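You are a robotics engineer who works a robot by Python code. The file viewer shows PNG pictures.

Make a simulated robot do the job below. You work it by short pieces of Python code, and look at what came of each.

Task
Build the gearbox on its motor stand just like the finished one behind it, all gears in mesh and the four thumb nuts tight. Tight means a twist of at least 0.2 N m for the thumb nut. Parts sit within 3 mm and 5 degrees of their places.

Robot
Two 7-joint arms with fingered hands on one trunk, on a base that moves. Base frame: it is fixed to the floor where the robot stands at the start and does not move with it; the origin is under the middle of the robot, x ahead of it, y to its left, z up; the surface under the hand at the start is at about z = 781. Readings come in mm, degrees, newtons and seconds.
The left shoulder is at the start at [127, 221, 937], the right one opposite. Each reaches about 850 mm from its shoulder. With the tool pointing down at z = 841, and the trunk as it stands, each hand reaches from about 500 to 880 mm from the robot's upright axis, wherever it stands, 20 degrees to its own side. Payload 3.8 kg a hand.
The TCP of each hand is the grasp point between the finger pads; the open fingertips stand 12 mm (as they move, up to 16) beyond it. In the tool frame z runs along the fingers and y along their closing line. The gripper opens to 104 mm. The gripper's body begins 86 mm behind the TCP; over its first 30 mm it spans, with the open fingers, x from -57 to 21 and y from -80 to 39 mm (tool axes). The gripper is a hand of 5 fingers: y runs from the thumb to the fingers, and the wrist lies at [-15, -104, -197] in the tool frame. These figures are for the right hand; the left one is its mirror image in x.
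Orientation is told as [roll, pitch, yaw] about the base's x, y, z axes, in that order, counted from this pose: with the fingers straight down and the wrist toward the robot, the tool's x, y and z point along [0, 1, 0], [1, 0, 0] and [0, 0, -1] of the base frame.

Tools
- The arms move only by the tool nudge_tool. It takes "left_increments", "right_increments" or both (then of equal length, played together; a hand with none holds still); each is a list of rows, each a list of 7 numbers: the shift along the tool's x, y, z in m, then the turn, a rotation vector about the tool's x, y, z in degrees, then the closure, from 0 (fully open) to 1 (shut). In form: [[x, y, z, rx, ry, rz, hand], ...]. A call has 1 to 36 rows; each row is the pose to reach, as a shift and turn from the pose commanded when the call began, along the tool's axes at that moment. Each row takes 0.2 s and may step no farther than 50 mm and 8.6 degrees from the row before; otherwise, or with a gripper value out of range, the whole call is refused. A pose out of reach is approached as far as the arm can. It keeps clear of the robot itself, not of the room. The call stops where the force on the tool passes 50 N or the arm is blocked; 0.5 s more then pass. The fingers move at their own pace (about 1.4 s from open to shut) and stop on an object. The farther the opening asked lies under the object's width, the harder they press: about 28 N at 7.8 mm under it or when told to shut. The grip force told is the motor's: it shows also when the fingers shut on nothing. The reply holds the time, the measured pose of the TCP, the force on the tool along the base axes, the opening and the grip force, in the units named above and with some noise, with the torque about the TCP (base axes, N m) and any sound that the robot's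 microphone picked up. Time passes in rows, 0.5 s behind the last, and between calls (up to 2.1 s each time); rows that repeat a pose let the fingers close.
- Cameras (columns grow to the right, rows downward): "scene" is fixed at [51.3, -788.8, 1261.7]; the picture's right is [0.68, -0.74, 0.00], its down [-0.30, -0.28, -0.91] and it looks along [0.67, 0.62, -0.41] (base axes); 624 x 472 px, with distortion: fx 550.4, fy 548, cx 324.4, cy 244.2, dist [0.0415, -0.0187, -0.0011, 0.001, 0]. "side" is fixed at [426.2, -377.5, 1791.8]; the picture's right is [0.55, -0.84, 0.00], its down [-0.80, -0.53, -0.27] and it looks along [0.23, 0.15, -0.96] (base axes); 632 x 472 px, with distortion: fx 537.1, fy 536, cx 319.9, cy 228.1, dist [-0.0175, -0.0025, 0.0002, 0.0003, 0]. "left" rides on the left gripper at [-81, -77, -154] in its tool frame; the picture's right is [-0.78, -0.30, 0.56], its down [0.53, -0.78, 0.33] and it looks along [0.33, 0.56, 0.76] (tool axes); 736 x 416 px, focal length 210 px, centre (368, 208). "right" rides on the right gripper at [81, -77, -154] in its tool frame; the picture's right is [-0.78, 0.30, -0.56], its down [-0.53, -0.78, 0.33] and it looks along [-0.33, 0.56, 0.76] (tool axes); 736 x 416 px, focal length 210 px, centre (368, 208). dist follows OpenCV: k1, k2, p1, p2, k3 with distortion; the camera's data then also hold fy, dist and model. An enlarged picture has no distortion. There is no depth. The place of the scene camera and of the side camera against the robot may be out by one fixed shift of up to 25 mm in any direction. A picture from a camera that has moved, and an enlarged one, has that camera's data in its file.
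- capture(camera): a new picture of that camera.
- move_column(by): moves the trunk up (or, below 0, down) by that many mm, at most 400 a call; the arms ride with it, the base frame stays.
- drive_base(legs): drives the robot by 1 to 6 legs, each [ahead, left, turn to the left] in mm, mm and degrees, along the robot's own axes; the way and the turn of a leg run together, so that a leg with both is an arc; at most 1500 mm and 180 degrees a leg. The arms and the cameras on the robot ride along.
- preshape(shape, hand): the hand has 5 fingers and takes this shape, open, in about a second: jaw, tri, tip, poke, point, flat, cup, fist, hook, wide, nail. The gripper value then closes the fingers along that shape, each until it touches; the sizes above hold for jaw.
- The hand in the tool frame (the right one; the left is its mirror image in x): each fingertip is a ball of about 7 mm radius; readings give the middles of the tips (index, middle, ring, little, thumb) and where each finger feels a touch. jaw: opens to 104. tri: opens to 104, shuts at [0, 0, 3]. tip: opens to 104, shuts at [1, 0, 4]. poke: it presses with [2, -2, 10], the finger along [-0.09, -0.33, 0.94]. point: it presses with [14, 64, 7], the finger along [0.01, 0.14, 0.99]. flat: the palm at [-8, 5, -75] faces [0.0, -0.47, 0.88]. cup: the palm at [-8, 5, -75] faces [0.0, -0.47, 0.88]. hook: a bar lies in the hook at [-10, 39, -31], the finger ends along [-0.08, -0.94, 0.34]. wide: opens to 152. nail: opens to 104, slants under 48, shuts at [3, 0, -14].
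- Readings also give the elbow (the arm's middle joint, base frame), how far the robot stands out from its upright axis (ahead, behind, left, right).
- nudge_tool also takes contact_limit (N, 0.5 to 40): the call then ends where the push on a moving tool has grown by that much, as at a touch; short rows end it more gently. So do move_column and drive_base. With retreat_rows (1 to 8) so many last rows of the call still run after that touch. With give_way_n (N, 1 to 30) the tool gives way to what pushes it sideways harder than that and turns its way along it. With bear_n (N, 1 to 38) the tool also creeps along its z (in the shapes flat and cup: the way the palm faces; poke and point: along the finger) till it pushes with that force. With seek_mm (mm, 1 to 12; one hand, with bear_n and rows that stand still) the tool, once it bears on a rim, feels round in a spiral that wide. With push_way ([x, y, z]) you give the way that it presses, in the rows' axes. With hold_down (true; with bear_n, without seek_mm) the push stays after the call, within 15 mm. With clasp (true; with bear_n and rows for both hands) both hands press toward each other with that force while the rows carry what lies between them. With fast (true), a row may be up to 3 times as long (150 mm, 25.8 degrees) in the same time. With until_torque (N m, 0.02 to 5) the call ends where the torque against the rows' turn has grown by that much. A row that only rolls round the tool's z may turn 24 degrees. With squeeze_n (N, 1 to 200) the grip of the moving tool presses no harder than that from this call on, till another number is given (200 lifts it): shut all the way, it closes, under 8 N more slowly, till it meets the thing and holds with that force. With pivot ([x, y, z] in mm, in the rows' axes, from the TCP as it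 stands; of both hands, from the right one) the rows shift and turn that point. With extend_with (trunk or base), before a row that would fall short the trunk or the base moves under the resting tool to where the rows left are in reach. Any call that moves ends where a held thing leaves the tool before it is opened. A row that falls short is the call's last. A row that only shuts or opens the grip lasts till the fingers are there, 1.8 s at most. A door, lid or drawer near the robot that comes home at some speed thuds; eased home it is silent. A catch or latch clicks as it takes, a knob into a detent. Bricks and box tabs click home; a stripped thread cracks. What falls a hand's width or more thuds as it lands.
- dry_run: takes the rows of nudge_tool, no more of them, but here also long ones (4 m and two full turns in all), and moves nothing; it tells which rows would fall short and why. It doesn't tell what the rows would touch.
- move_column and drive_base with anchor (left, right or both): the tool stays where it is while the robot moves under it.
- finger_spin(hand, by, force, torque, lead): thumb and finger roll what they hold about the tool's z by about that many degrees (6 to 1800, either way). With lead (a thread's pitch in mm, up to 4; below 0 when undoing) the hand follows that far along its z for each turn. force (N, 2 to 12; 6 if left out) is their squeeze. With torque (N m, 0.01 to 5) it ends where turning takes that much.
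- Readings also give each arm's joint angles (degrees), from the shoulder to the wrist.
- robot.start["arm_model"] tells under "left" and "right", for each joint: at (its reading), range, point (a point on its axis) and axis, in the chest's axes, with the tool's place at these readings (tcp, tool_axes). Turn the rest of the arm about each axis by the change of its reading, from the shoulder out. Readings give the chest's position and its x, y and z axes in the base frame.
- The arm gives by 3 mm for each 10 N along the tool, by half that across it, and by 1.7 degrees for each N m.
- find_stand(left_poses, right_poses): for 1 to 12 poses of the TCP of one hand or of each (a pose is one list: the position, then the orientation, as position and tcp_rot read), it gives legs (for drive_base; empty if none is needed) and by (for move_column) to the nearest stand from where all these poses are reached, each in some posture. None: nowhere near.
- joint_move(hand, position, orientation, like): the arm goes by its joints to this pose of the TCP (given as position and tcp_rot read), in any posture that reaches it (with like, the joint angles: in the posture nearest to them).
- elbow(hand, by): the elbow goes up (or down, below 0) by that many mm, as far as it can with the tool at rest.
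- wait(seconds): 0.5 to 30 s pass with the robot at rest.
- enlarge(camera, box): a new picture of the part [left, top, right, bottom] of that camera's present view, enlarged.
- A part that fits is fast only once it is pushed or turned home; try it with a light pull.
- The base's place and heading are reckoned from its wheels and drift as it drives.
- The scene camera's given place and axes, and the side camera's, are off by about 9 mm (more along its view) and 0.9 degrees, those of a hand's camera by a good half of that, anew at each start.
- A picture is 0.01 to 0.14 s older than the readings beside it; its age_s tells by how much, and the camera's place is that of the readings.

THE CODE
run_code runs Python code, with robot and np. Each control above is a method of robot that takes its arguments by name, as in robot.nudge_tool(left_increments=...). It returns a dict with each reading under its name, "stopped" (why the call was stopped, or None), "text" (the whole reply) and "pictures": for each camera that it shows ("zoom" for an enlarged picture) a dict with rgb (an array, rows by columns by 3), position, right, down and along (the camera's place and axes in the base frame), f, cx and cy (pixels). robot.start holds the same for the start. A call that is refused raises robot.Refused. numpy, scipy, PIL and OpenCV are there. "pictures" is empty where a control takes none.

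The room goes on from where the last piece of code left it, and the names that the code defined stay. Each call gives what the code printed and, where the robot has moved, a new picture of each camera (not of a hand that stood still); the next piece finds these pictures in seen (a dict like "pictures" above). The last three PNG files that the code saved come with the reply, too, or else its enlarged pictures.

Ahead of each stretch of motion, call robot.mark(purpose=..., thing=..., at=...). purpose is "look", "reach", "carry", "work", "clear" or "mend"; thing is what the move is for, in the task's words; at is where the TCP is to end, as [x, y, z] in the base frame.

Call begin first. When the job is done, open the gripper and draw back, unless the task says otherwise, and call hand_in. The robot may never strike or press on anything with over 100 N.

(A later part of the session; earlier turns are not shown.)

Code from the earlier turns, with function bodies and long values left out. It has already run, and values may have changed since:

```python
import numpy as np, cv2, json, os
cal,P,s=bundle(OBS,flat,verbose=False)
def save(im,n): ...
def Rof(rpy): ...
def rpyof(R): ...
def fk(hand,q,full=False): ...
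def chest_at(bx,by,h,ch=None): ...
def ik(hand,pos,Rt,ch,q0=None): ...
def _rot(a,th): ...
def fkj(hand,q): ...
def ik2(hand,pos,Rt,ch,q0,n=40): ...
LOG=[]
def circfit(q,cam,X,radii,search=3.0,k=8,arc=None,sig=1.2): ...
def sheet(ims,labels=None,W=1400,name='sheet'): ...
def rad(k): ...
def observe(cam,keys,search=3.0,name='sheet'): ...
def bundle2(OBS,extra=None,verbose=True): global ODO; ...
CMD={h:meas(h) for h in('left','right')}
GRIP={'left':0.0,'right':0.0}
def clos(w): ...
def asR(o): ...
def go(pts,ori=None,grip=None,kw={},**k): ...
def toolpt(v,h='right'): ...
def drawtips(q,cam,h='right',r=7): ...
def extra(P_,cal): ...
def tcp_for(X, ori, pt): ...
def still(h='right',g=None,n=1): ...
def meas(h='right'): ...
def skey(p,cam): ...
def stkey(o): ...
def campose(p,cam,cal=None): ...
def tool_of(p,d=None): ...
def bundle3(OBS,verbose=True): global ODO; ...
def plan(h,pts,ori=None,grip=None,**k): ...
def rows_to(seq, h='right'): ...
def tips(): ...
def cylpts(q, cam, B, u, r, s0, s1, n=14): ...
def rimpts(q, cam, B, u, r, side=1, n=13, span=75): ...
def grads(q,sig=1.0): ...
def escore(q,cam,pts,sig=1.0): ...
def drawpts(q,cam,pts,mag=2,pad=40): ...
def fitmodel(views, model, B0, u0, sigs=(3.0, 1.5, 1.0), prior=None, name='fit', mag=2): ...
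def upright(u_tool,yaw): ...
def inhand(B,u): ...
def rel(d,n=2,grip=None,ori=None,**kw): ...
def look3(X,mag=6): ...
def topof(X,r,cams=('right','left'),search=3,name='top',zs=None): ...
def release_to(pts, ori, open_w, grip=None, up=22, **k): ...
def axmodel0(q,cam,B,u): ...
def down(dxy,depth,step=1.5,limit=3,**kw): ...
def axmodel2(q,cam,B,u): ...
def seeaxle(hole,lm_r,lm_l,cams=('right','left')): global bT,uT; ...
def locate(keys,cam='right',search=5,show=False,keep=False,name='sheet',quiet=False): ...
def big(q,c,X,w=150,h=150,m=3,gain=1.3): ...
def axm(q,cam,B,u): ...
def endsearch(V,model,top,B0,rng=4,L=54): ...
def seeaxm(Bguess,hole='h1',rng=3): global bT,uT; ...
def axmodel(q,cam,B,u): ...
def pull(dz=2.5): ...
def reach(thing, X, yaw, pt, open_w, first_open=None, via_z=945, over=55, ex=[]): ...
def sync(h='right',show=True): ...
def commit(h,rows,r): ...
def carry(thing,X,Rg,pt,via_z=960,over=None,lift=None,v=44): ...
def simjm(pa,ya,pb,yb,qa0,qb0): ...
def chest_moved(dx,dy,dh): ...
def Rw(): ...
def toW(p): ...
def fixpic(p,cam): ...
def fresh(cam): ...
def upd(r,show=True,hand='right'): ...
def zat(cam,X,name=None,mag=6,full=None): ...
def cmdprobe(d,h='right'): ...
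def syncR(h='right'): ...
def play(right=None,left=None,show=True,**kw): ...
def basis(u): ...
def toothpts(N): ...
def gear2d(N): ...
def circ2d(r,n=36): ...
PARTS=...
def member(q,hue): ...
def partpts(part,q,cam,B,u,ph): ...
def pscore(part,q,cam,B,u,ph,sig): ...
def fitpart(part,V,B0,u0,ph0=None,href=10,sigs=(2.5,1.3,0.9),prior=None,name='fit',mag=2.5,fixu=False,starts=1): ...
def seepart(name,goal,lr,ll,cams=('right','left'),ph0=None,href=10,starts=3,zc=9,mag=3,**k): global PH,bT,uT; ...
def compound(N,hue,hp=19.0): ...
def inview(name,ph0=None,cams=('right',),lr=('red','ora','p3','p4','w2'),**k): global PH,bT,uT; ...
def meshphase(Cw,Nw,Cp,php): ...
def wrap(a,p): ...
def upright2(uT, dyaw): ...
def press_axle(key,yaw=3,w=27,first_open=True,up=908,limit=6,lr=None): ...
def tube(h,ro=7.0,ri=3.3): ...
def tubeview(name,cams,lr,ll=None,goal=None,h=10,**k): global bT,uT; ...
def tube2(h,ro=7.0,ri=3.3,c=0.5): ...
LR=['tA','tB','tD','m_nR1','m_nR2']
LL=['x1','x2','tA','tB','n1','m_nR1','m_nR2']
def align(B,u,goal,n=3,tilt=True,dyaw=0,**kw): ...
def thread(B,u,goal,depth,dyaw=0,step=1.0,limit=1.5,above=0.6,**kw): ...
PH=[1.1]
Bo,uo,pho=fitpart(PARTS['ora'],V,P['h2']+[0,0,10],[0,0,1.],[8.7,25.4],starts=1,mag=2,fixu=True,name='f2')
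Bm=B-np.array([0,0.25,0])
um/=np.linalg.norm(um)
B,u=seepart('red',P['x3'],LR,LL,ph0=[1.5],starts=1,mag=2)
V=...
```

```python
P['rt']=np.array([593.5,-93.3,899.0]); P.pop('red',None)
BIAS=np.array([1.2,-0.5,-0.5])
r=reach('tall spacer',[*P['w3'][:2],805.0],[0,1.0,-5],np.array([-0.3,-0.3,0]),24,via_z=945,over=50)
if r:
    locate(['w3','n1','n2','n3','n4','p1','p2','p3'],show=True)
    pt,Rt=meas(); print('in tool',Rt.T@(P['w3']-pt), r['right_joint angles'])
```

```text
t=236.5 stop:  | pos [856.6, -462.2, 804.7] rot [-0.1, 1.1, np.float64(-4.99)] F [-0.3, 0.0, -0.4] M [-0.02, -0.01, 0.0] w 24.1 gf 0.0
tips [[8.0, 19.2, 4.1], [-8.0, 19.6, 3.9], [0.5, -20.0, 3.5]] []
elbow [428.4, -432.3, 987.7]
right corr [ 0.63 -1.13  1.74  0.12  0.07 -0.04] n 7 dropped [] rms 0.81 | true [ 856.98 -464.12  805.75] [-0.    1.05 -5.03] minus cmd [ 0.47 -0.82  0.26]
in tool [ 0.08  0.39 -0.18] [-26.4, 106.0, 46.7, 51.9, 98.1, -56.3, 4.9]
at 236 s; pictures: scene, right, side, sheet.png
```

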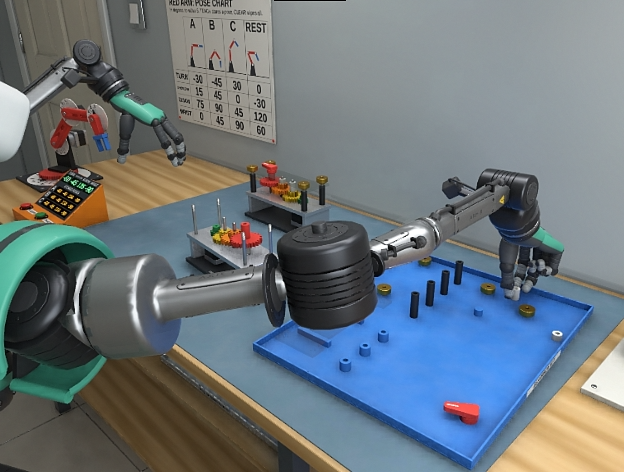

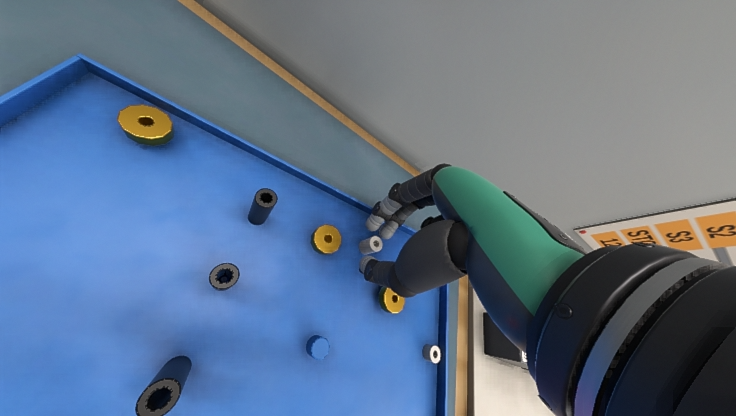

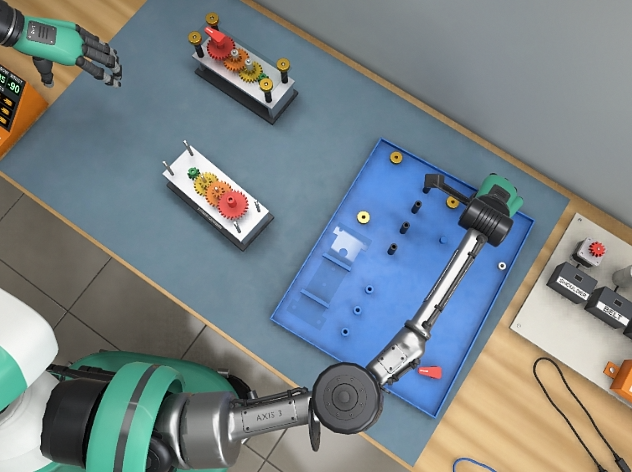

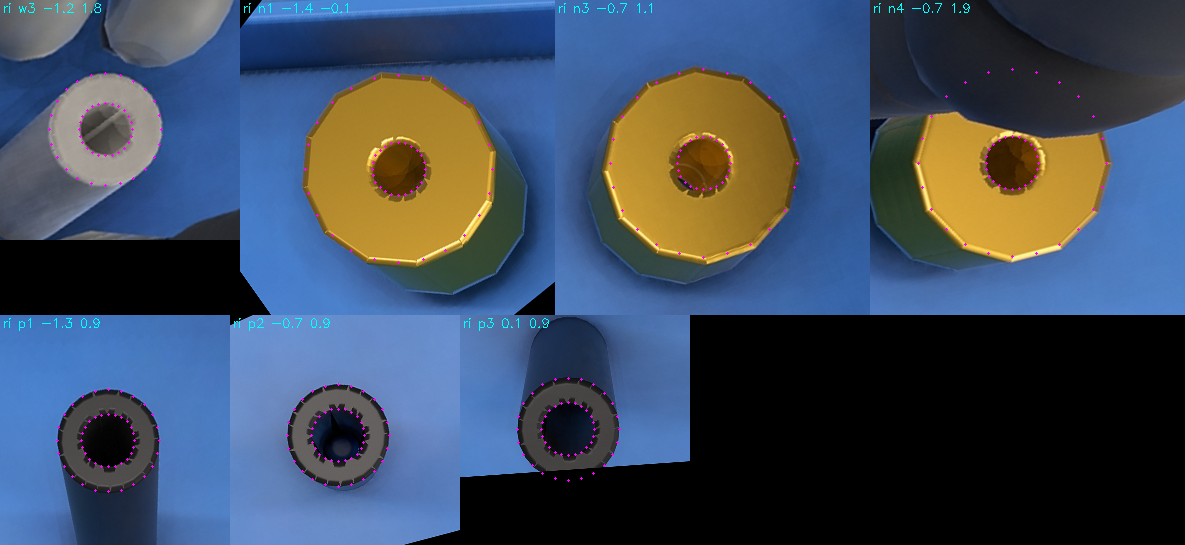

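```python
p0=CMD['right'][0]; g=GRIP['right']
r=play(right=rows_to([(p0+[0.4,0.2,-1.0],None,g),(p0+[0.4,0.2,-1.0],None,1.0)]),squeeze_n=5); tips()
if 'right_touch' in LOG[-1]:
    bT=np.array([-0.6,-0.6,19.0]); uT=np.array([0.0,0.025,-1.]); uT/=np.linalg.norm(uT)
    BIAS=np.array([1.0,-0.1,0.1]); P['x1']=np.array([602.35,-23.45,890.1])
    r=carry('tall spacer',[*P['x1'][:2],890.1+2.5],upright2(uT,3),bT,via_z=948,lift=900,v=42)
    LR=['tA','tB','tD','m_nR1','m_nR2','m_nL2']; LL=['tA','tB','n1','m_nR1','m_nR2']
    B,u=tubeview('tall',('right','left'),LR,LL,goal=P['x1'],h=20,starts=4)
```

```text
t=238.1 stop:  | pos [857.5, -462.9, 804.9] rot [-0.2, 1.0, np.float64(-4.99)] F [0.1, 0.2, 0.2] M [-0.01, 0.01, 0.01] w 5.0 gf 4.0
tips [[8.9, 7.5, 3.8], [-9.3, 8.6, 4.4], [0.5, -13.5, 2.6]] ['right_touch: [[3.8, 4.3, 3.8], [-5.8, 4.0, 4.3], -, -, [0.5, -6.7, 3.6]]']
t=242.5 stop:  | pos [600.8, -23.6, 910.5] rot [0.1, -1.6, np.float64(-1.99)] F [0.1, 0.6, 0.1] M [0.02, 0.01, -0.04] w 4.7 gf 4.8
tips [[8.9, 7.5, 3.8], [-7.8, 8.6, 4.0], [-0.4, -12.5, 3.7]] ['right_touch: [[5.4, 3.3, 4.7], [-5.1, 4.0, 3.8], -, -, [1.4, -7.1, 3.5]]']
right corr [-0.16  0.06  0.45  0.03 -0.07  0.01] n 6 dropped [] rms 0.40 | true [602.38 -23.29 911.24] [ 0.18 -1.55 -2.04] minus cmd [ 0.88 -0.53 -0.27]
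scores [np.float64(530.2), np.float64(530.2), np.float64(530.1), np.float64(487.8)]
B [-1.71  0.54  2.75] u [ 4.4  -3.71 99.83] tool [ 0.26 -2.25 18.34] [ -3.24   7.22 -99.69]
at 243 s; pictures: scene, right, side, fit.png
```

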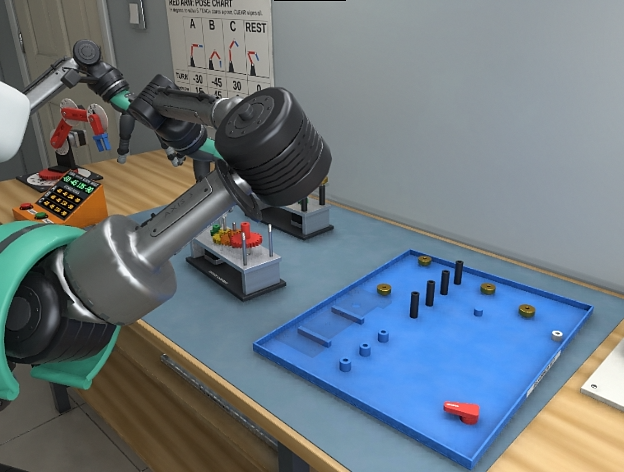

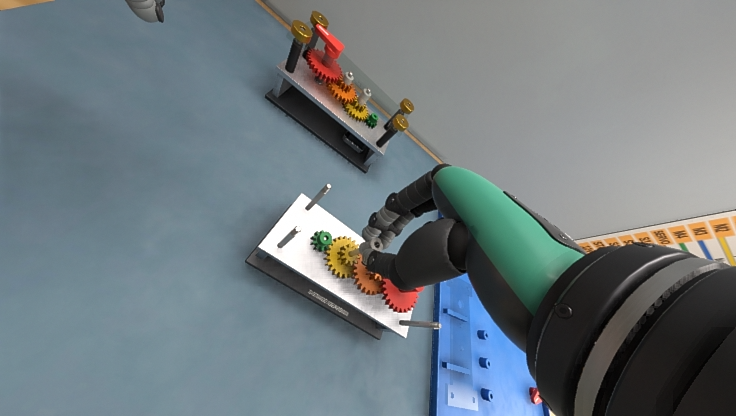

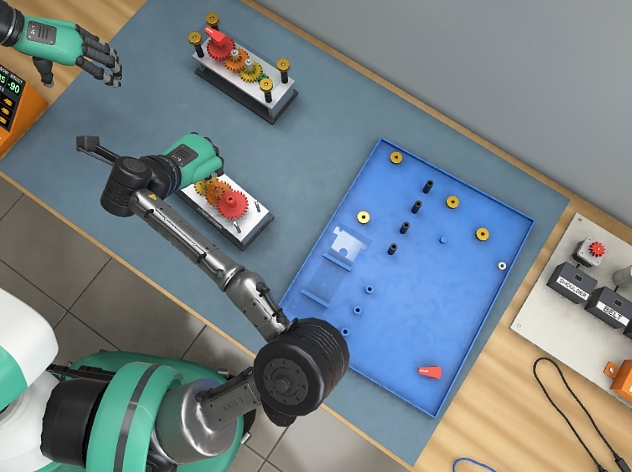

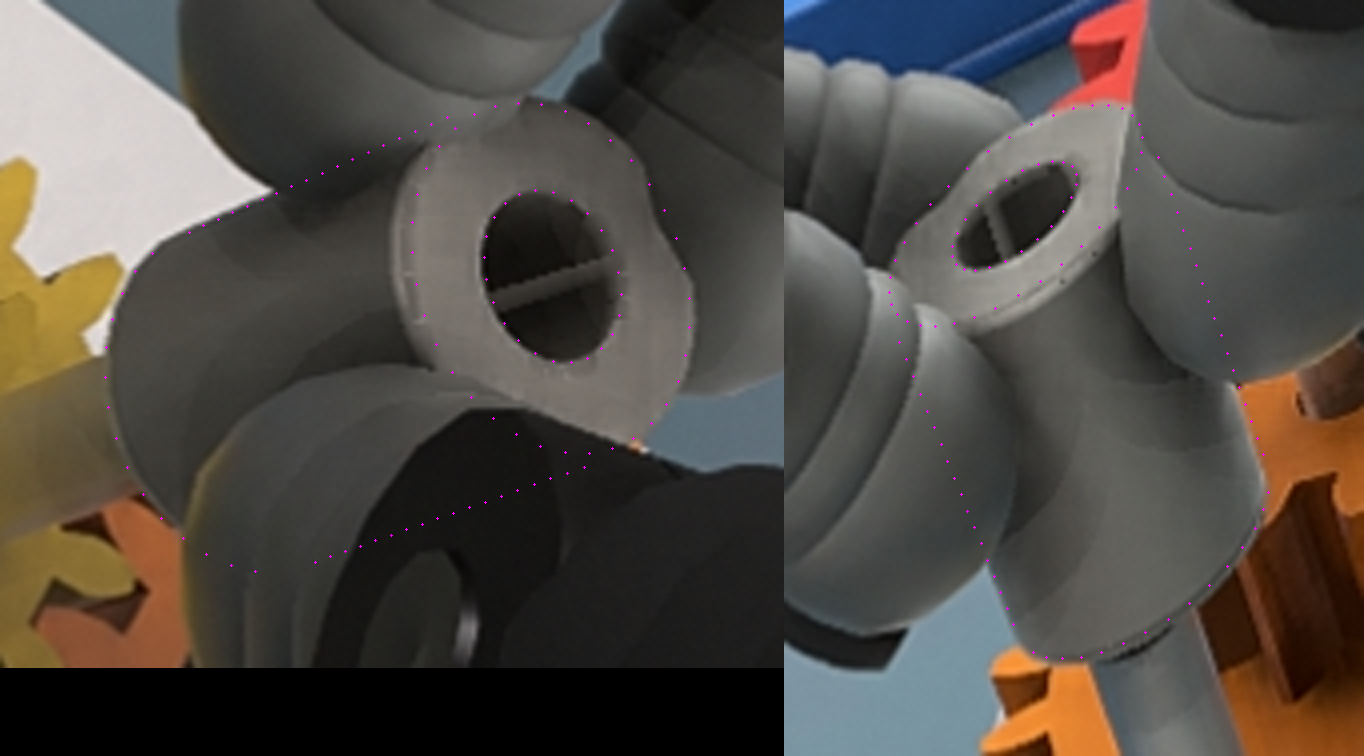

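```python
r=thread(B,u*[.85,.85,1],P['x1'],6.0,above=1.0)
if not r['stopped']:
    robot.mark(purpose='clear',thing='tall spacer',at=CMD['right'][0].tolist())
    r=play(right=still(g=clos(24))); tips()
look3(P['x1']-[0,0,10])
```

```text
t=244.9 stop:  | pos [602.3, -21.9, 903.0] rot [-1.7, -3.7, np.float64(-1.89)] F [0.4, -0.2, -0.3] M [-0.02, 0.03, 0.02] w 5.4 gf 3.5
went down 8.690714237046222 of 8.745629116191026
tips [[8.9, 7.5, 3.8], [-7.8, 8.6, 4.0], [-0.4, -12.5, 3.7]] ['right_touch: [[5.2, 2.4, 3.9], [-5.1, 4.3, 3.8], -, -, [0.9, -7.1, 2.9]]']
t=246.4 stop:  | pos [602.3, -21.8, 903.0] rot [-1.7, -3.7, np.float64(-1.89)] F [0.5, -0.2, -0.8] M [0.0, 0.03, 0.01] w 24.6 gf 0.0
tips [[8.8, 18.9, 4.2], [-8.1, 19.2, 3.3], [0.1, -20.0, 2.9]] ['right_mean force: [0.14, -0.04, 0.06]']
at 246 s; pictures: scene, right, side, look.png
```

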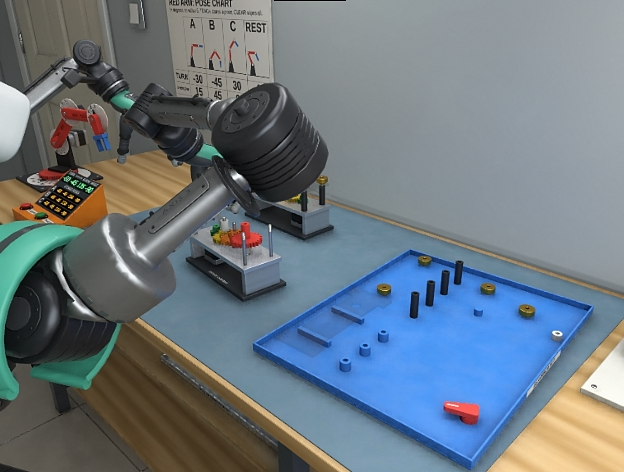

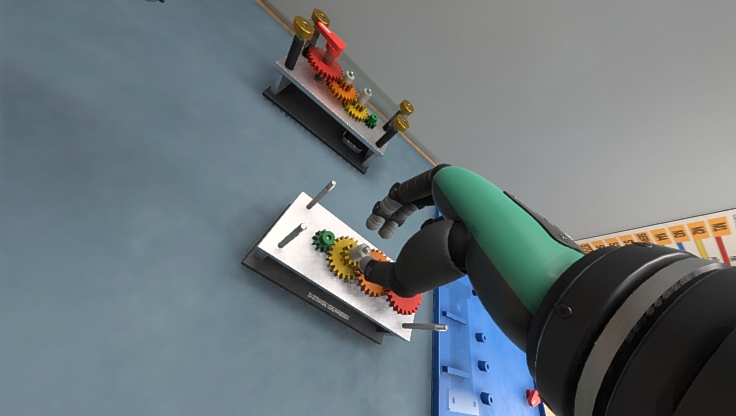

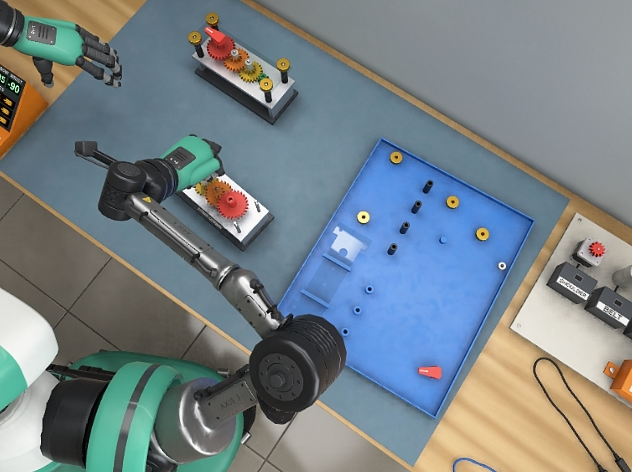

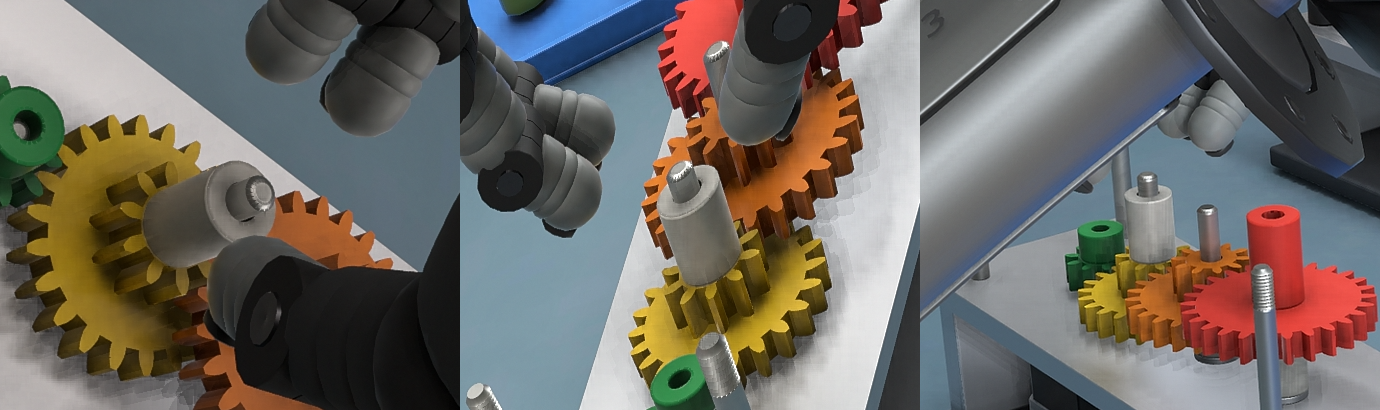

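```python
tgt=tcp_for([*P['w4'][:2],801.0],[0,1.5,18.5],[-0.3,0,0]); p0=CMD['right'][0]
rows=plan('right',[[p0[0],p0[1],945],[(p0[0]+tgt[0])/2,(p0[1]+tgt[1])/2,940],[tgt[0],tgt[1],tgt[2]+55],tgt],[0,1.5,18.5],clos(22),blend=34,v=46,acc=11,ospan=(0.1,0.8))
d=robot.dry_run(right_increments=rows); print(d['text'], d.keys())
import re
E=[]
for t in LOG:
    m=lambda k:np.array(eval(re.search(k+r': (\[.*\])',t).group(1)))
    try: E.append((m('clock: [\d.]+\nleft_position') if 0 else float(re.search(r'clock: ([\d.]+)',t).group(1)),m('right_position'),m('right_tcp_rot'),m('right_elbow'),m('right_joint angles'),m('chest position')))
    except Exception as e: pass
last=None
for e in E:
    if e[0]>100 and (last is None or np.linalg.norm(e[1]-last)>40): print(e[0],e[1],e[2][2],e[3],e[4],e[5]); last=e[1]
```

```text
code144:8: SyntaxWarning: invalid escape sequence '\d'
  try: E.append((m('clock: [\d.]+\nleft_position') if 0 else float(re.search(r'clock: ([\d.]+)',t).group(1)),m('right_position'),m('right_tcp_rot'),m('right_elbow'),m('right_joint angles'),m('chest position')))
every row is in reach
right fingertips at the last pose, as now bent (base frame): [[803.0, -545.0, 796.0], [809.0, -561.0, 796.0], [790.0, -585.0, 858.0], [795.0, -596.0, 864.0], [769.0, -566.0, 798.0]] dict_keys(['stopped', 'text', 'every row is in reach', 'right fingertips at the last pose, as now bent (base frame)', 'pictures'])
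100.2 [607.5  10.8 881.5] 3.0 [ 463.7 -336.4 1068.4] [-23.9 130.8  69.  117.1  81.8 -86.   86.4] [103.4 -38.3 953. ]
112.0 [ 644.7 -537.7  806. ] 5.2 [ 275.4 -481.8  808.9] [ -6.7  54.3  77.1  96.1  67.5 -89.1 -13.7] [103.2 -38.3 954.6]
122.1 [597.6 -19.8 912.4] -1.2 [ 451.9 -358.4 1073.6] [-19.2 126.9  70.4 120.3  83.2 -91.9  88. ] [103.2 -39.3 953.5]
129.1 [597.5 -19.9 862.5] -1.2 [ 456.9 -363.5 1060.2] [-22.  125.5  65.9 125.   77.8 -88.   92.7] [103.3 -39.3 953.4]
131.8 [581.5 -30.3 903. ] 3.2 [ 445.  -377.3 1064.2] [-17.1 122.8  68.8 124.4  85.4 -89.7  84.1] [103.6 -39.1 953.3]
138.0 [ 783.  -404.1  800.6] 3.0 [ 371.  -483.9  924.1] [-11.1  85.5  49.7  84.2  76.8 -69.   13.2] [103.5 -39.3 953.4]
147.2 [597.5 -54.2 903.7] 3.4 [ 428.3 -393.6 1073.3] [ -9.3 120.9  59.6 123.7  86.4 -86.6  79.4] [103.4 -39.3 953.7]
155.8 [ 607.2 -452.2  805.2] 2.2 [ 264.4 -459.6  764.8] [ -0.6  44.8  73.  119.   60.4 -97.6   0.6] [103.2 -38.3 955.6]
162.8 [598.8 -56.4 915.1] 9.0 [ 422.7 -412.3 1055.2] [ -9.  115.5  61.8 127.6  82.1 -84.   75.2] [104.  -38.9 953.7]
171.0 [597.2 -56.2 874.3] 9.1 [ 426.8 -410.4 1049.1] [-11.4 115.5  58.  130.1  78.4 -82.   77.7] [103.9 -38.9 953.7]
179.3 [ 768.2 -251.7  809.9] -8.7 [ 406.2 -451.4  978.3] [-16.7 100.3  47.4 100.6  69.7 -72.6  55.4] [103.9 -39.1 954.2]
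186.0 [594.1 -91.3 912.6] -3.9 [ 418.1 -413.5 1059.3] [ -6.  115.8  58.8 127.   84.4 -93.   83.3] [103.1 -37.9 954.5]
194.1 [ 672.4 -449.   818. ] -1.8 [ 305.6 -483.4  815.3] [  0.3  59.2  63.9 106.4  59.9 -92.8   9.5] [103.2 -37.9 954.2]
200.5 [593.  -91.4 925.5] -7.4 [ 415.9 -411.  1062.1] [ -6.4 117.   61.6 125.   86.4 -96.   85.7] [105.2 -38.7 952.1]
210.8 [ 606.3 -199.1  820.7] -7.1 [ 366.6 -480.7  921.6] [ -3.9  84.7  46.8 137.8  62.8 -96.6  69.8] [105.2 -38.7 952.1]
217.4 [569.  -96.3 903.3] -6.7 [ 410.6 -422.5 1054.8] [ -4.7 113.9  58.9 131.2  86.5 -95.5  88.2] [103.  -39.5 955.1]
222.2 [ 605.5 -196.6  814.1] -4.8 [ 360.1 -481.1  909.5] [ -3.9  81.6  46.3 137.8  62.9 -94.4  67.1] [103.5 -38.5 954.5]
227.8 [591.2 -89.1 924.3] -3.3 [ 411.8 -411.8 1065.7] [ -4.2 117.1  58.2 125.5  86.9 -93.   81.7] [102.7 -38.6 955.4]
236.5 [ 858.2 -459.4  804.7] -4.8 [ 428.4 -432.3  987.7] [-26.4 106.   46.7  51.9  98.1 -56.3   4.9] [104.2 -38.1 955.1]
242.5 [601.  -21.7 910.5] -1.8 [ 431.2 -357.  1103.4] [ -8.1 130.5  57.2 119.6  88.4 -84.6  88.2] [104.4 -38.  954.7]
at 246 s; pictures: scene, side
```

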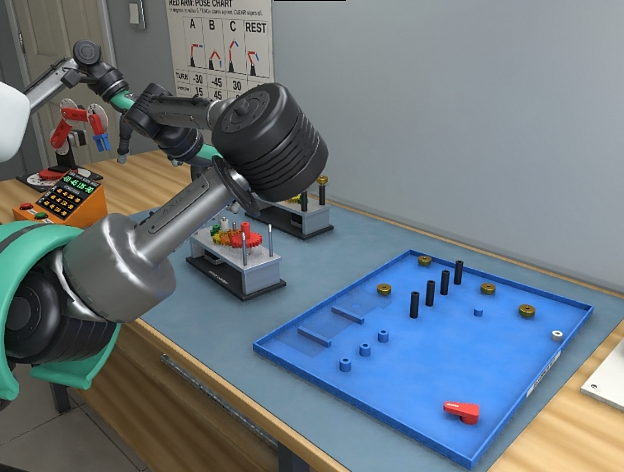

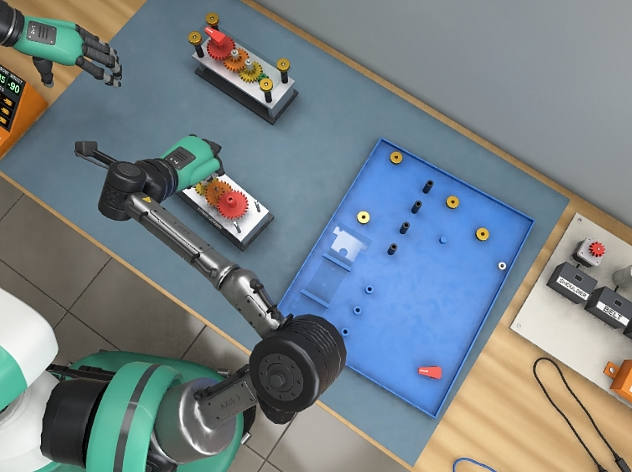

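```python
BIAS=np.array([0.8,-0.7,-0.3])
r=reach('short spacer',[*P['w4'][:2],809.5],[0,1.5,18.5],np.array([-0.6,0,0]),22,via_z=945,over=45)
if r:
    locate(['w4','n3','n4','p1','p2','p3','p4','n1'],show=True)
    pt,Rt=meas(); print('in tool',Rt.T@(P['w4']-pt), r['right_joint angles'])
    save(zat('right',P['w4'])['rgb'],'t1')
```

```text
t=250.6 stop:  | pos [785.8, -560.3, 810.4] rot [0.0, 1.7, np.float64(18.61)] F [1.0, 0.0, 0.6] M [0.0, -0.01, 0.0] w 23.5 gf 0.0
tips [[8.6, 17.4, 3.9], [-7.8, 17.7, 5.0], [0.2, -19.3, 2.9]] []
elbow [407.1, -450.6, 975.5]
right corr [ 0.59 -0.86  1.18 -0.01  0.08 -0.1 ] n 7 dropped [] rms 0.42 | true [ 786.29 -561.39  810.73] [ 0.07  1.72 18.45] minus cmd [ 0.42 -0.46  0.93]
in tool [-0.96  0.74 14.89] [-17.3, 100.3, 41.3, 35.4, 119.3, -69.4, -44.4]
at 251 s; pictures: scene, right, side, sheet.png, t1.png
```

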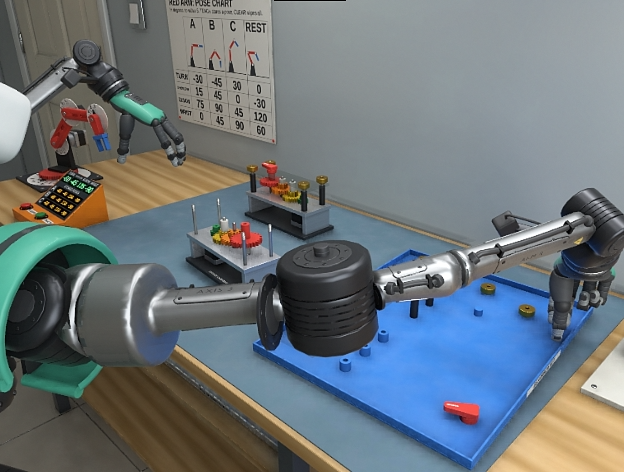

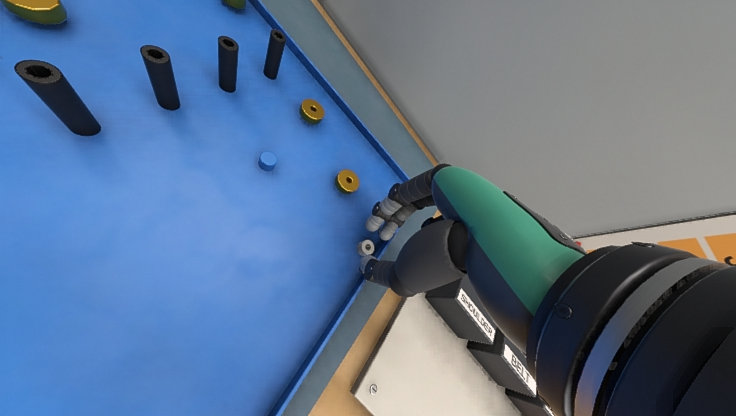

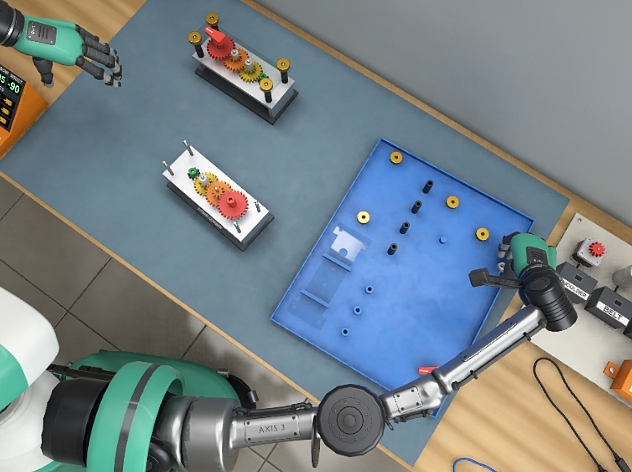

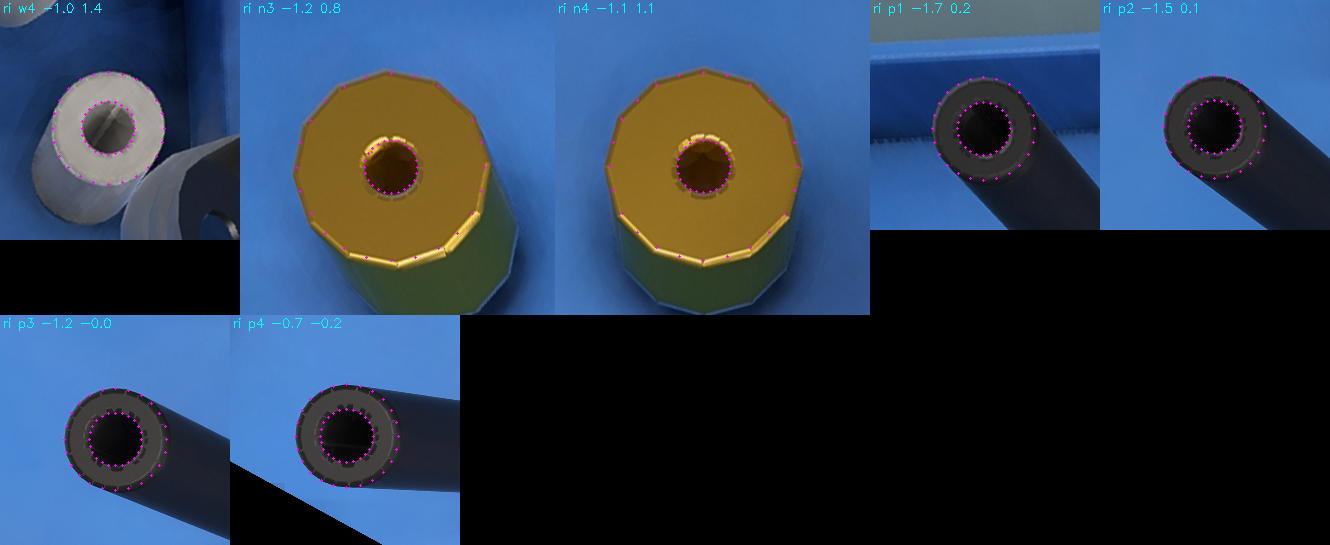

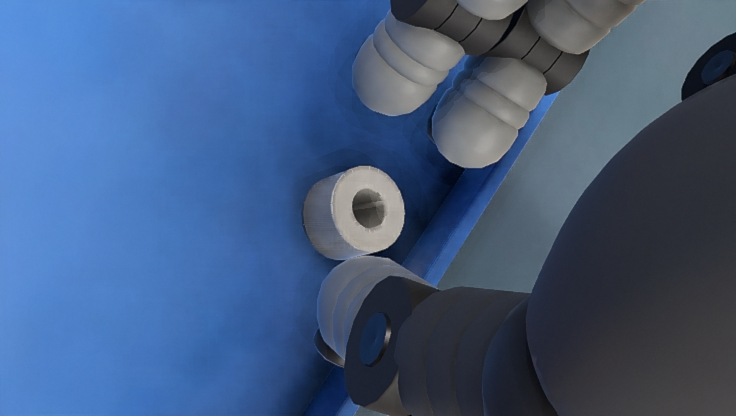

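```python
r=down([0.3,-0.2],13.2,step=1.5,limit=2); tips()
locate(['w4','n3','n4','p1','p2','p3','p4','n1'])
pt,Rt=meas()
if pt[2]<799.5:
    r=play(right=still(g=1.0),squeeze_n=5); tips()
    robot.mark(purpose='carry',thing='short spacer',at=[598,-57,905])
    r=go([CMD['right'][0]+[0,0,20]],v=10,acc=6); tips()
    bT=np.array([-0.6,-0.3,11.6]); uT=np.array([0,0,-1.])
    B,u=tubeview('short',('right','scene'),['n3','n4','p1','p2','p3','p4','n1'],starts=4)
```

```text
t=252.8 stop:  | pos [786.1, -561.7, 797.4] rot [0.0, 1.7, np.float64(18.61)] F [0.5, 0.2, 1.7] M [0.01, -0.01, 0.02] w 23.0 gf 0.0
tips [[8.6, 17.4, 3.9], [-7.8, 17.7, 5.0], [0.2, -19.3, 2.9]] ['right_touch: [[9.5, 19.2, 11.4], -, -, -, -]']
right corr [ 0.63  0.34 -0.12  0.07  0.09  0.  ] n 7 dropped [] rms 0.49 | true [ 786.43 -562.12  797.84] [ 0.08  1.7  18.41] minus cmd [ 0.27 -0.99  1.24]
t=254.4 stop:  | pos [785.9, -561.8, 797.0] rot [0.0, 1.7, np.float64(18.61)] F [0.1, 0.2, 0.5] M [-0.01, -0.02, -0.01] w 6.4 gf 4.2
tips [[9.7, 7.7, 4.3], [-9.0, 7.4, 4.3], [-0.5, -12.8, 2.5]] ['right_mean force: [0.44, -0.16, 1.24]', 'right_touch: [[4.7, 5.2, 5.6], [-4.6, 3.3, 3.6], -, -, [1.7, -6.9, 2.9]]']
t=255.6 stop:  | pos [786.5, -560.5, 816.6] rot [0.0, 1.7, np.float64(18.61)] F [-0.5, 0.1, -0.4] M [0.02, -0.03, -0.02] w 6.2 gf 3.9
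tips [[9.2, 7.2, 4.2], [-9.0, 7.4, 4.3], [-0.5, -12.8, 2.5]] ['right_touch: [[4.9, 3.2, 4.7], [-5.6, 3.2, 3.9], -, -, [1.3, -6.9, 2.6]]']
scores [np.float64(372.9), np.float64(367.4), np.float64(365.1), np.float64(283.9)]
B [ 786.92 -561.74  802.55] u [ 1.24 -3.83 99.92] tool [-0.97  0.77 14.79] [ -3.87  -2.98 -99.88]
at 256 s; pictures: scene, right, side, fit.png
```

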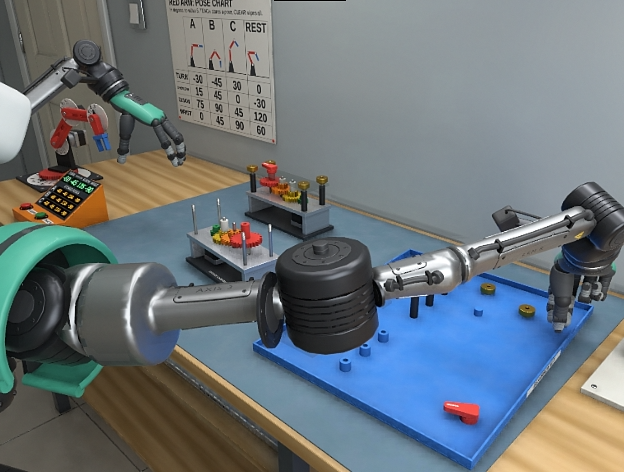

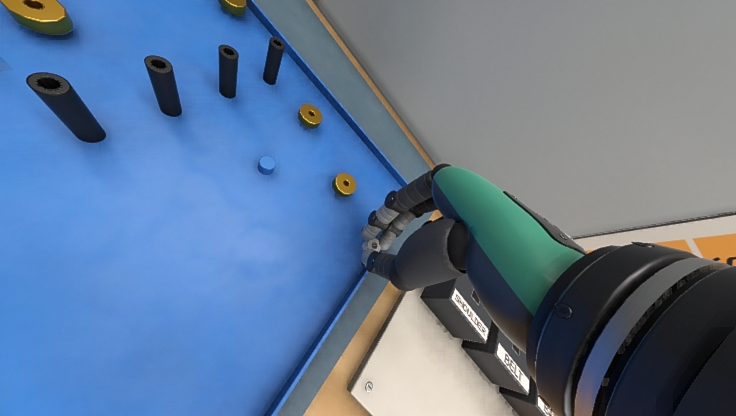

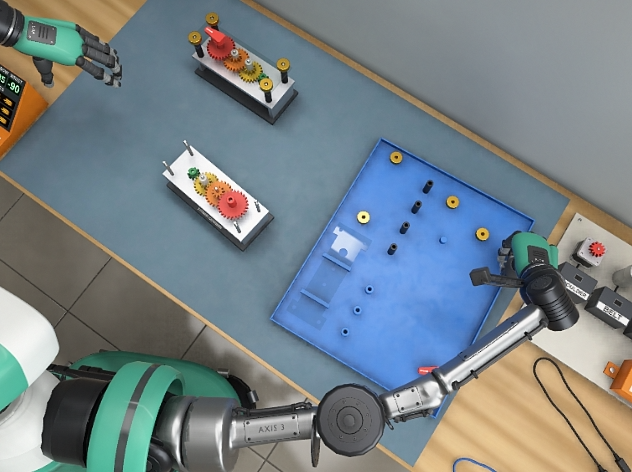

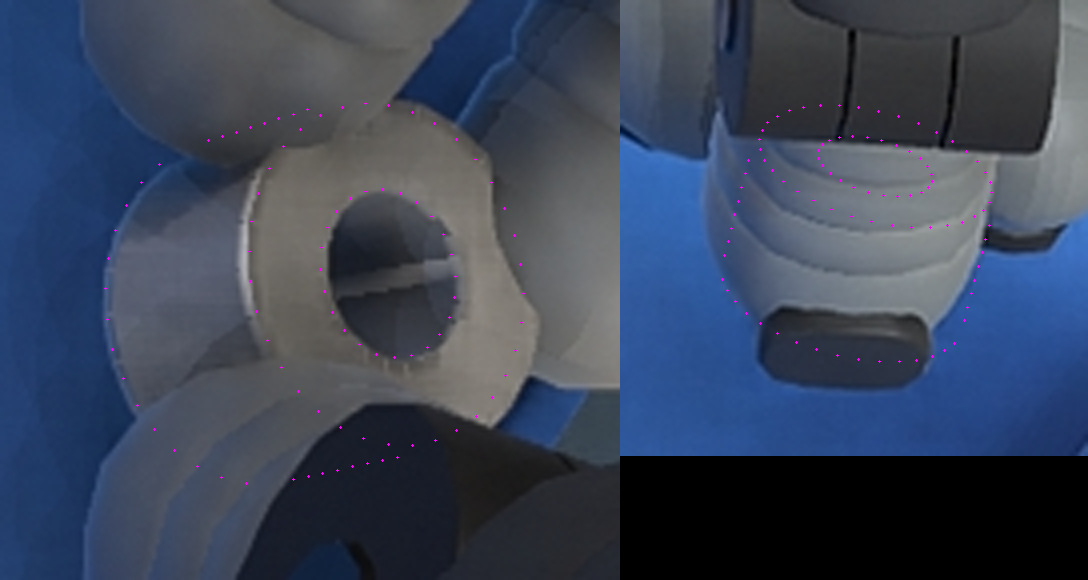

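```python
bT=np.array([0.3,-0.65,11.7]); uT=np.array([-0.01,-0.01,-1.]); uT/=np.linalg.norm(uT)
BIAS=np.array([1.0,-0.3,0.0]); P['x2']=np.array([597.95,-57.3,890.1])
r=carry('short spacer',[*P['x2'][:2],890.1+3.0],upright2(uT,-19),bT,via_z=946,lift=890,v=42)
B,u=tubeview('short',('right','left'),LR,LL,goal=P['x2'],starts=5)
```

```text
t=259.9 stop:  | pos [596.4, -56.2, 904.8] rot [-0.7, 0.7, np.float64(-0.49)] F [0.2, 0.2, 0.7] M [0.03, 0.0, -0.04] w 5.9 gf 5.1
tips [[9.2, 7.2, 4.2], [-9.0, 7.4, 4.3], [1.0, -12.8, 3.1]] ['right_touch: [[5.4, 2.5, 4.4], [-4.8, 2.3, 4.4], -, -, [1.3, -7.5, 3.0]]']
right corr [-0.04  0.5  -0.04  0.03 -0.03 -0.17] n 5 dropped [] rms 0.39 | true [598.19 -56.77 904.71] [-0.56  0.63 -0.59] minus cmd [ 0.48  0.42 -0.08]
scores [np.float64(402.0), np.float64(402.0), np.float64(401.5), np.float64(393.3), np.float64(361.5)]
B [-1.2   0.45  3.34] u [ 3.42  3.   99.9 ] tool [ 0.01 -1.32 11.29] [  2.06   2.29 -99.95]
at 260 s; pictures: scene, right, side, fit.png
```

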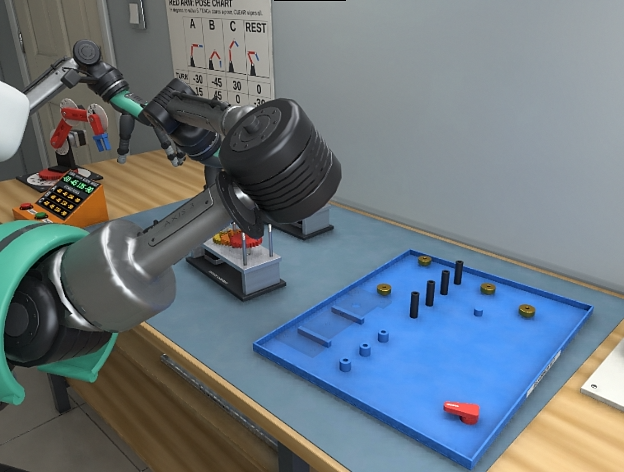

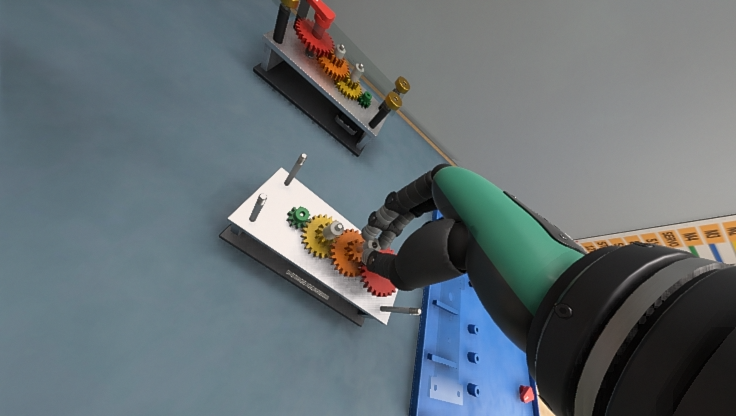

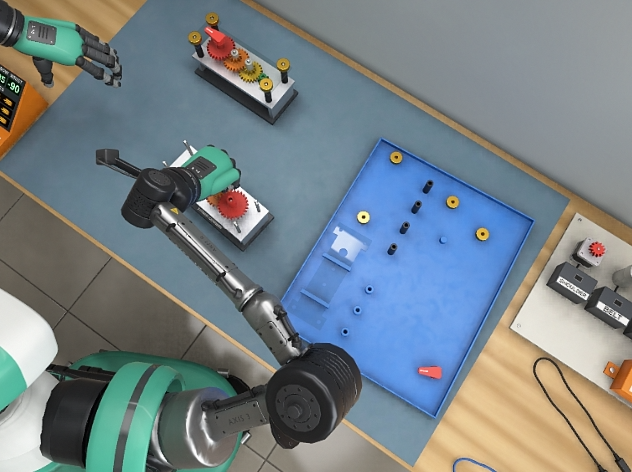

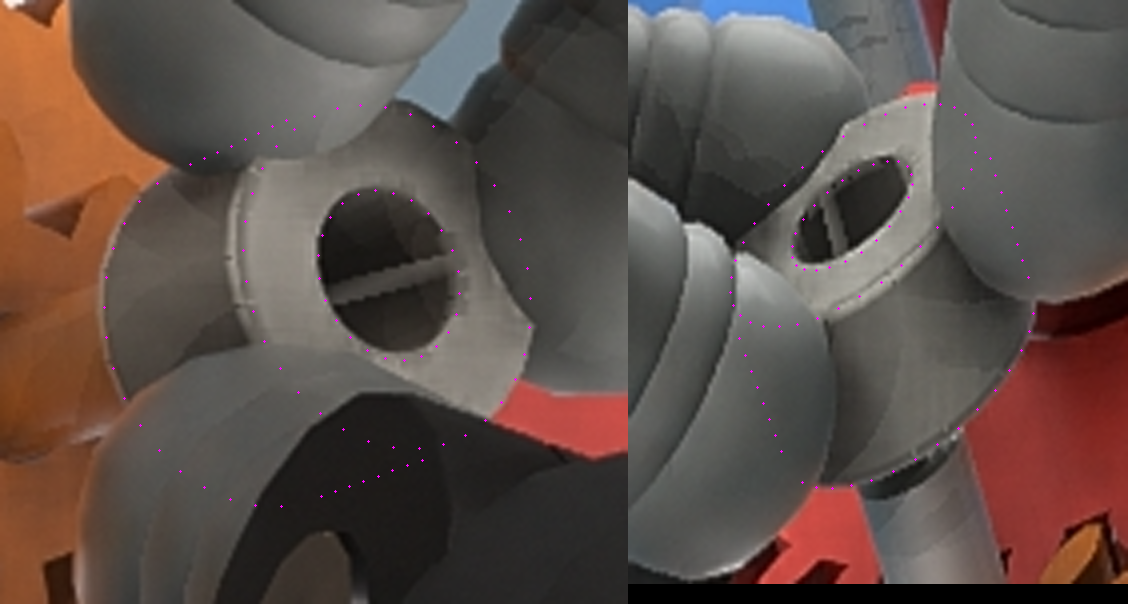

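```python
r=thread(B+[0.1,0,0],u*[.6,.6,1],P['x2'],5.0,above=1.0)
if not r['stopped']:
    robot.mark(purpose='clear',thing='short spacer',at=CMD['right'][0].tolist())
    r=play(right=still(g=clos(24))); tips()
look3(P['x2']-[0,0,8])
```

```text
t=261.8 stop:  | pos [597.9, -57.6, 896.5] rot [0.3, -0.5, np.float64(-0.49)] F [1.2, 0.1, 0.6] M [-0.02, 0.01, 0.01] w 5.6 gf 5.1
went down 8.315161975122805 of 8.340143935871993
tips [[9.2, 7.2, 4.2], [-8.1, 8.1, 4.0], [1.0, -12.8, 3.1]] ['right_touch: [[5.2, 4.0, 4.0], [-5.4, 2.8, 4.0], -, -, [0.3, -6.8, 3.1]]']
t=263.5 stop:  | pos [598.0, -57.6, 896.7] rot [0.3, -0.5, np.float64(-0.49)] F [-0.6, 0.7, -0.5] M [0.01, -0.01, -0.01] w 23.5 gf 0.1
tips [[8.1, 19.3, 3.7], [-7.6, 18.5, 4.1], [0.8, -20.0, 3.0]] ['right_mean force: [0.01, -0.14, -0.17]']
at 264 s; pictures: scene, right, side, look.png
```

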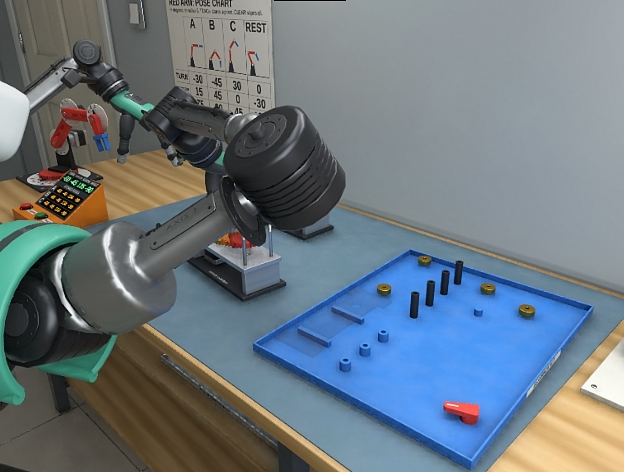

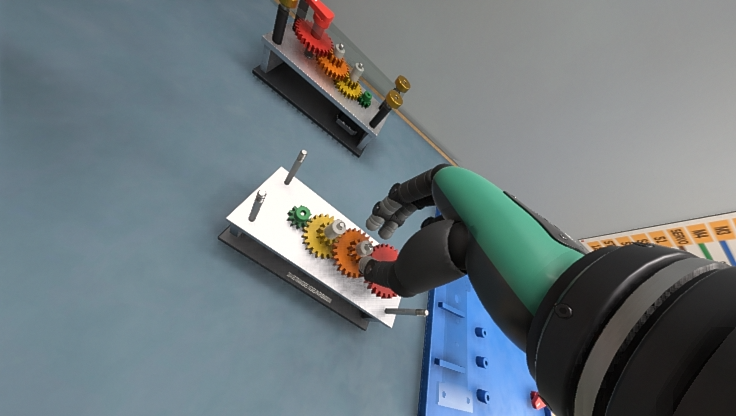

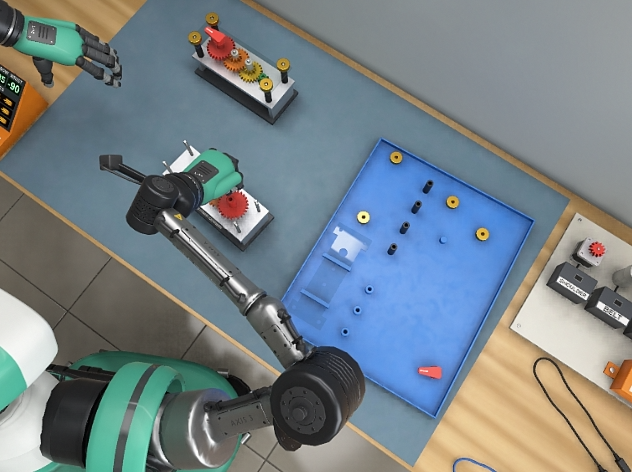

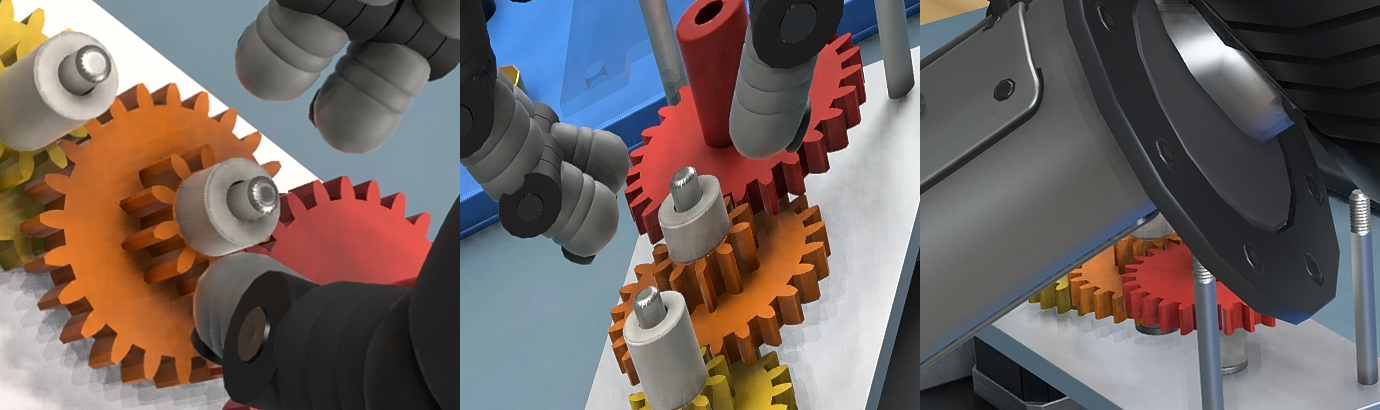

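```python
PARTS['post']=tube2(42.3,6.5,3.35,0.4)
def pick_post(key,yaw=2,lr=None):
    global BIAS,bT,uT
    BIAS=np.array([1.0,-0.6,0.0])
    r=reach('post',[*P[key][:2],825.6],[0,0.5,yaw],np.array([-0.2,-0.3,0]),23,via_z=940,over=40)
    locate([key]+(lr or ['n1','n2','n3','p1','p2']),show=True); pt,Rt=meas(); e=Rt.T@(P[key]-pt); print('in tool',e)
    d=Rt@np.array([e[0]+0.2,e[1]+0.3,0]); p0=CMD['right'][0]; g=GRIP['right']
    if np.linalg.norm(d)>2.5: return None
    r=play(right=rows_to([(p0+d,None,g),(p0+d,None,1.0)]) if np.linalg.norm(d)>0.7 else still(g=1.0),squeeze_n=5); tips()
    bT=np.array([-0.2,-1.2,pt[2]-785.8]); uT=np.array([0,0.02,-1.]); uT/=np.linalg.norm(uT); return r
r=pick_post('p4')
if r:
    robot.mark(purpose='carry',thing='post',at=[636,37,945])
    r=go([CMD['right'][0]+[0,0,20]],v=10,acc=6); tips()
    B,u=tubeview('post',('right','scene'),['n1','n2','n3','p1','p2','p3'],h=42,starts=3,mag=2.5)
```

```text
t=266.7 stop:  | pos [696.1, -371.9, 827.7] rot [0.2, 0.4, np.float64(2.21)] F [-0.3, -1.4, 0.6] M [-0.02, 0.02, 0.0] w 22.7 gf 0.0
tips [[8.1, 19.3, 3.7], [-7.6, 18.5, 4.1], [-0.6, -20.1, 3.1]] []
elbow [341.4, -480.1, 838.7]
right corr [ 0.55 -0.15  0.91 -0.02 -0.05 -0.13] n 6 dropped [] rms 0.61 | true [ 696.72 -372.32  826.59] [0.08 0.53 2.09] minus cmd [ 0.58 -0.16  0.99]
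in tool [-0.65  0.09 -1.52]
t=268.2 stop:  | pos [696.0, -371.8, 827.9] rot [0.1, 0.5, np.float64(2.21)] F [-0.5, -0.3, -0.7] M [0.01, -0.01, -0.01] w 5.3 gf 4.0
tips [[8.3, 6.7, 3.6], [-8.9, 9.4, 4.2], [-0.5, -11.1, 3.8]] ['right_mean force: [-0.03, -0.21, 0.01]', 'right_touch: [[3.6, 3.7, 4.1], [-6.4, 3.7, 3.3], -, -, [0.1, -6.5, 2.7]]']
t=269.3 stop:  | pos [696.9, -372.2, 845.5] rot [0.1, 0.4, np.float64(2.21)] F [-0.3, -0.6, 0.5] M [-0.02, 0.04, 0.01] w 5.3 gf 3.3
tips [[8.3, 6.7, 3.6], [-8.9, 9.4, 4.2], [-0.5, -11.1, 3.8]] ['right_touch: [[3.7, 2.4, 3.0], [-5.7, 3.9, 4.1], -, -, [1.2, -5.8, 2.5]]']
scores [np.float64(819.7), np.float64(819.6), np.float64(819.5)]
B [ 697.27 -372.11  805.79] u [-0.59 -4.4  99.9 ] tool [ 0.22  0.51 40.25] [ -4.12  -1.72 -99.9 ]
at 269 s; pictures: scene, right, side, sheet.png, fit.png
```

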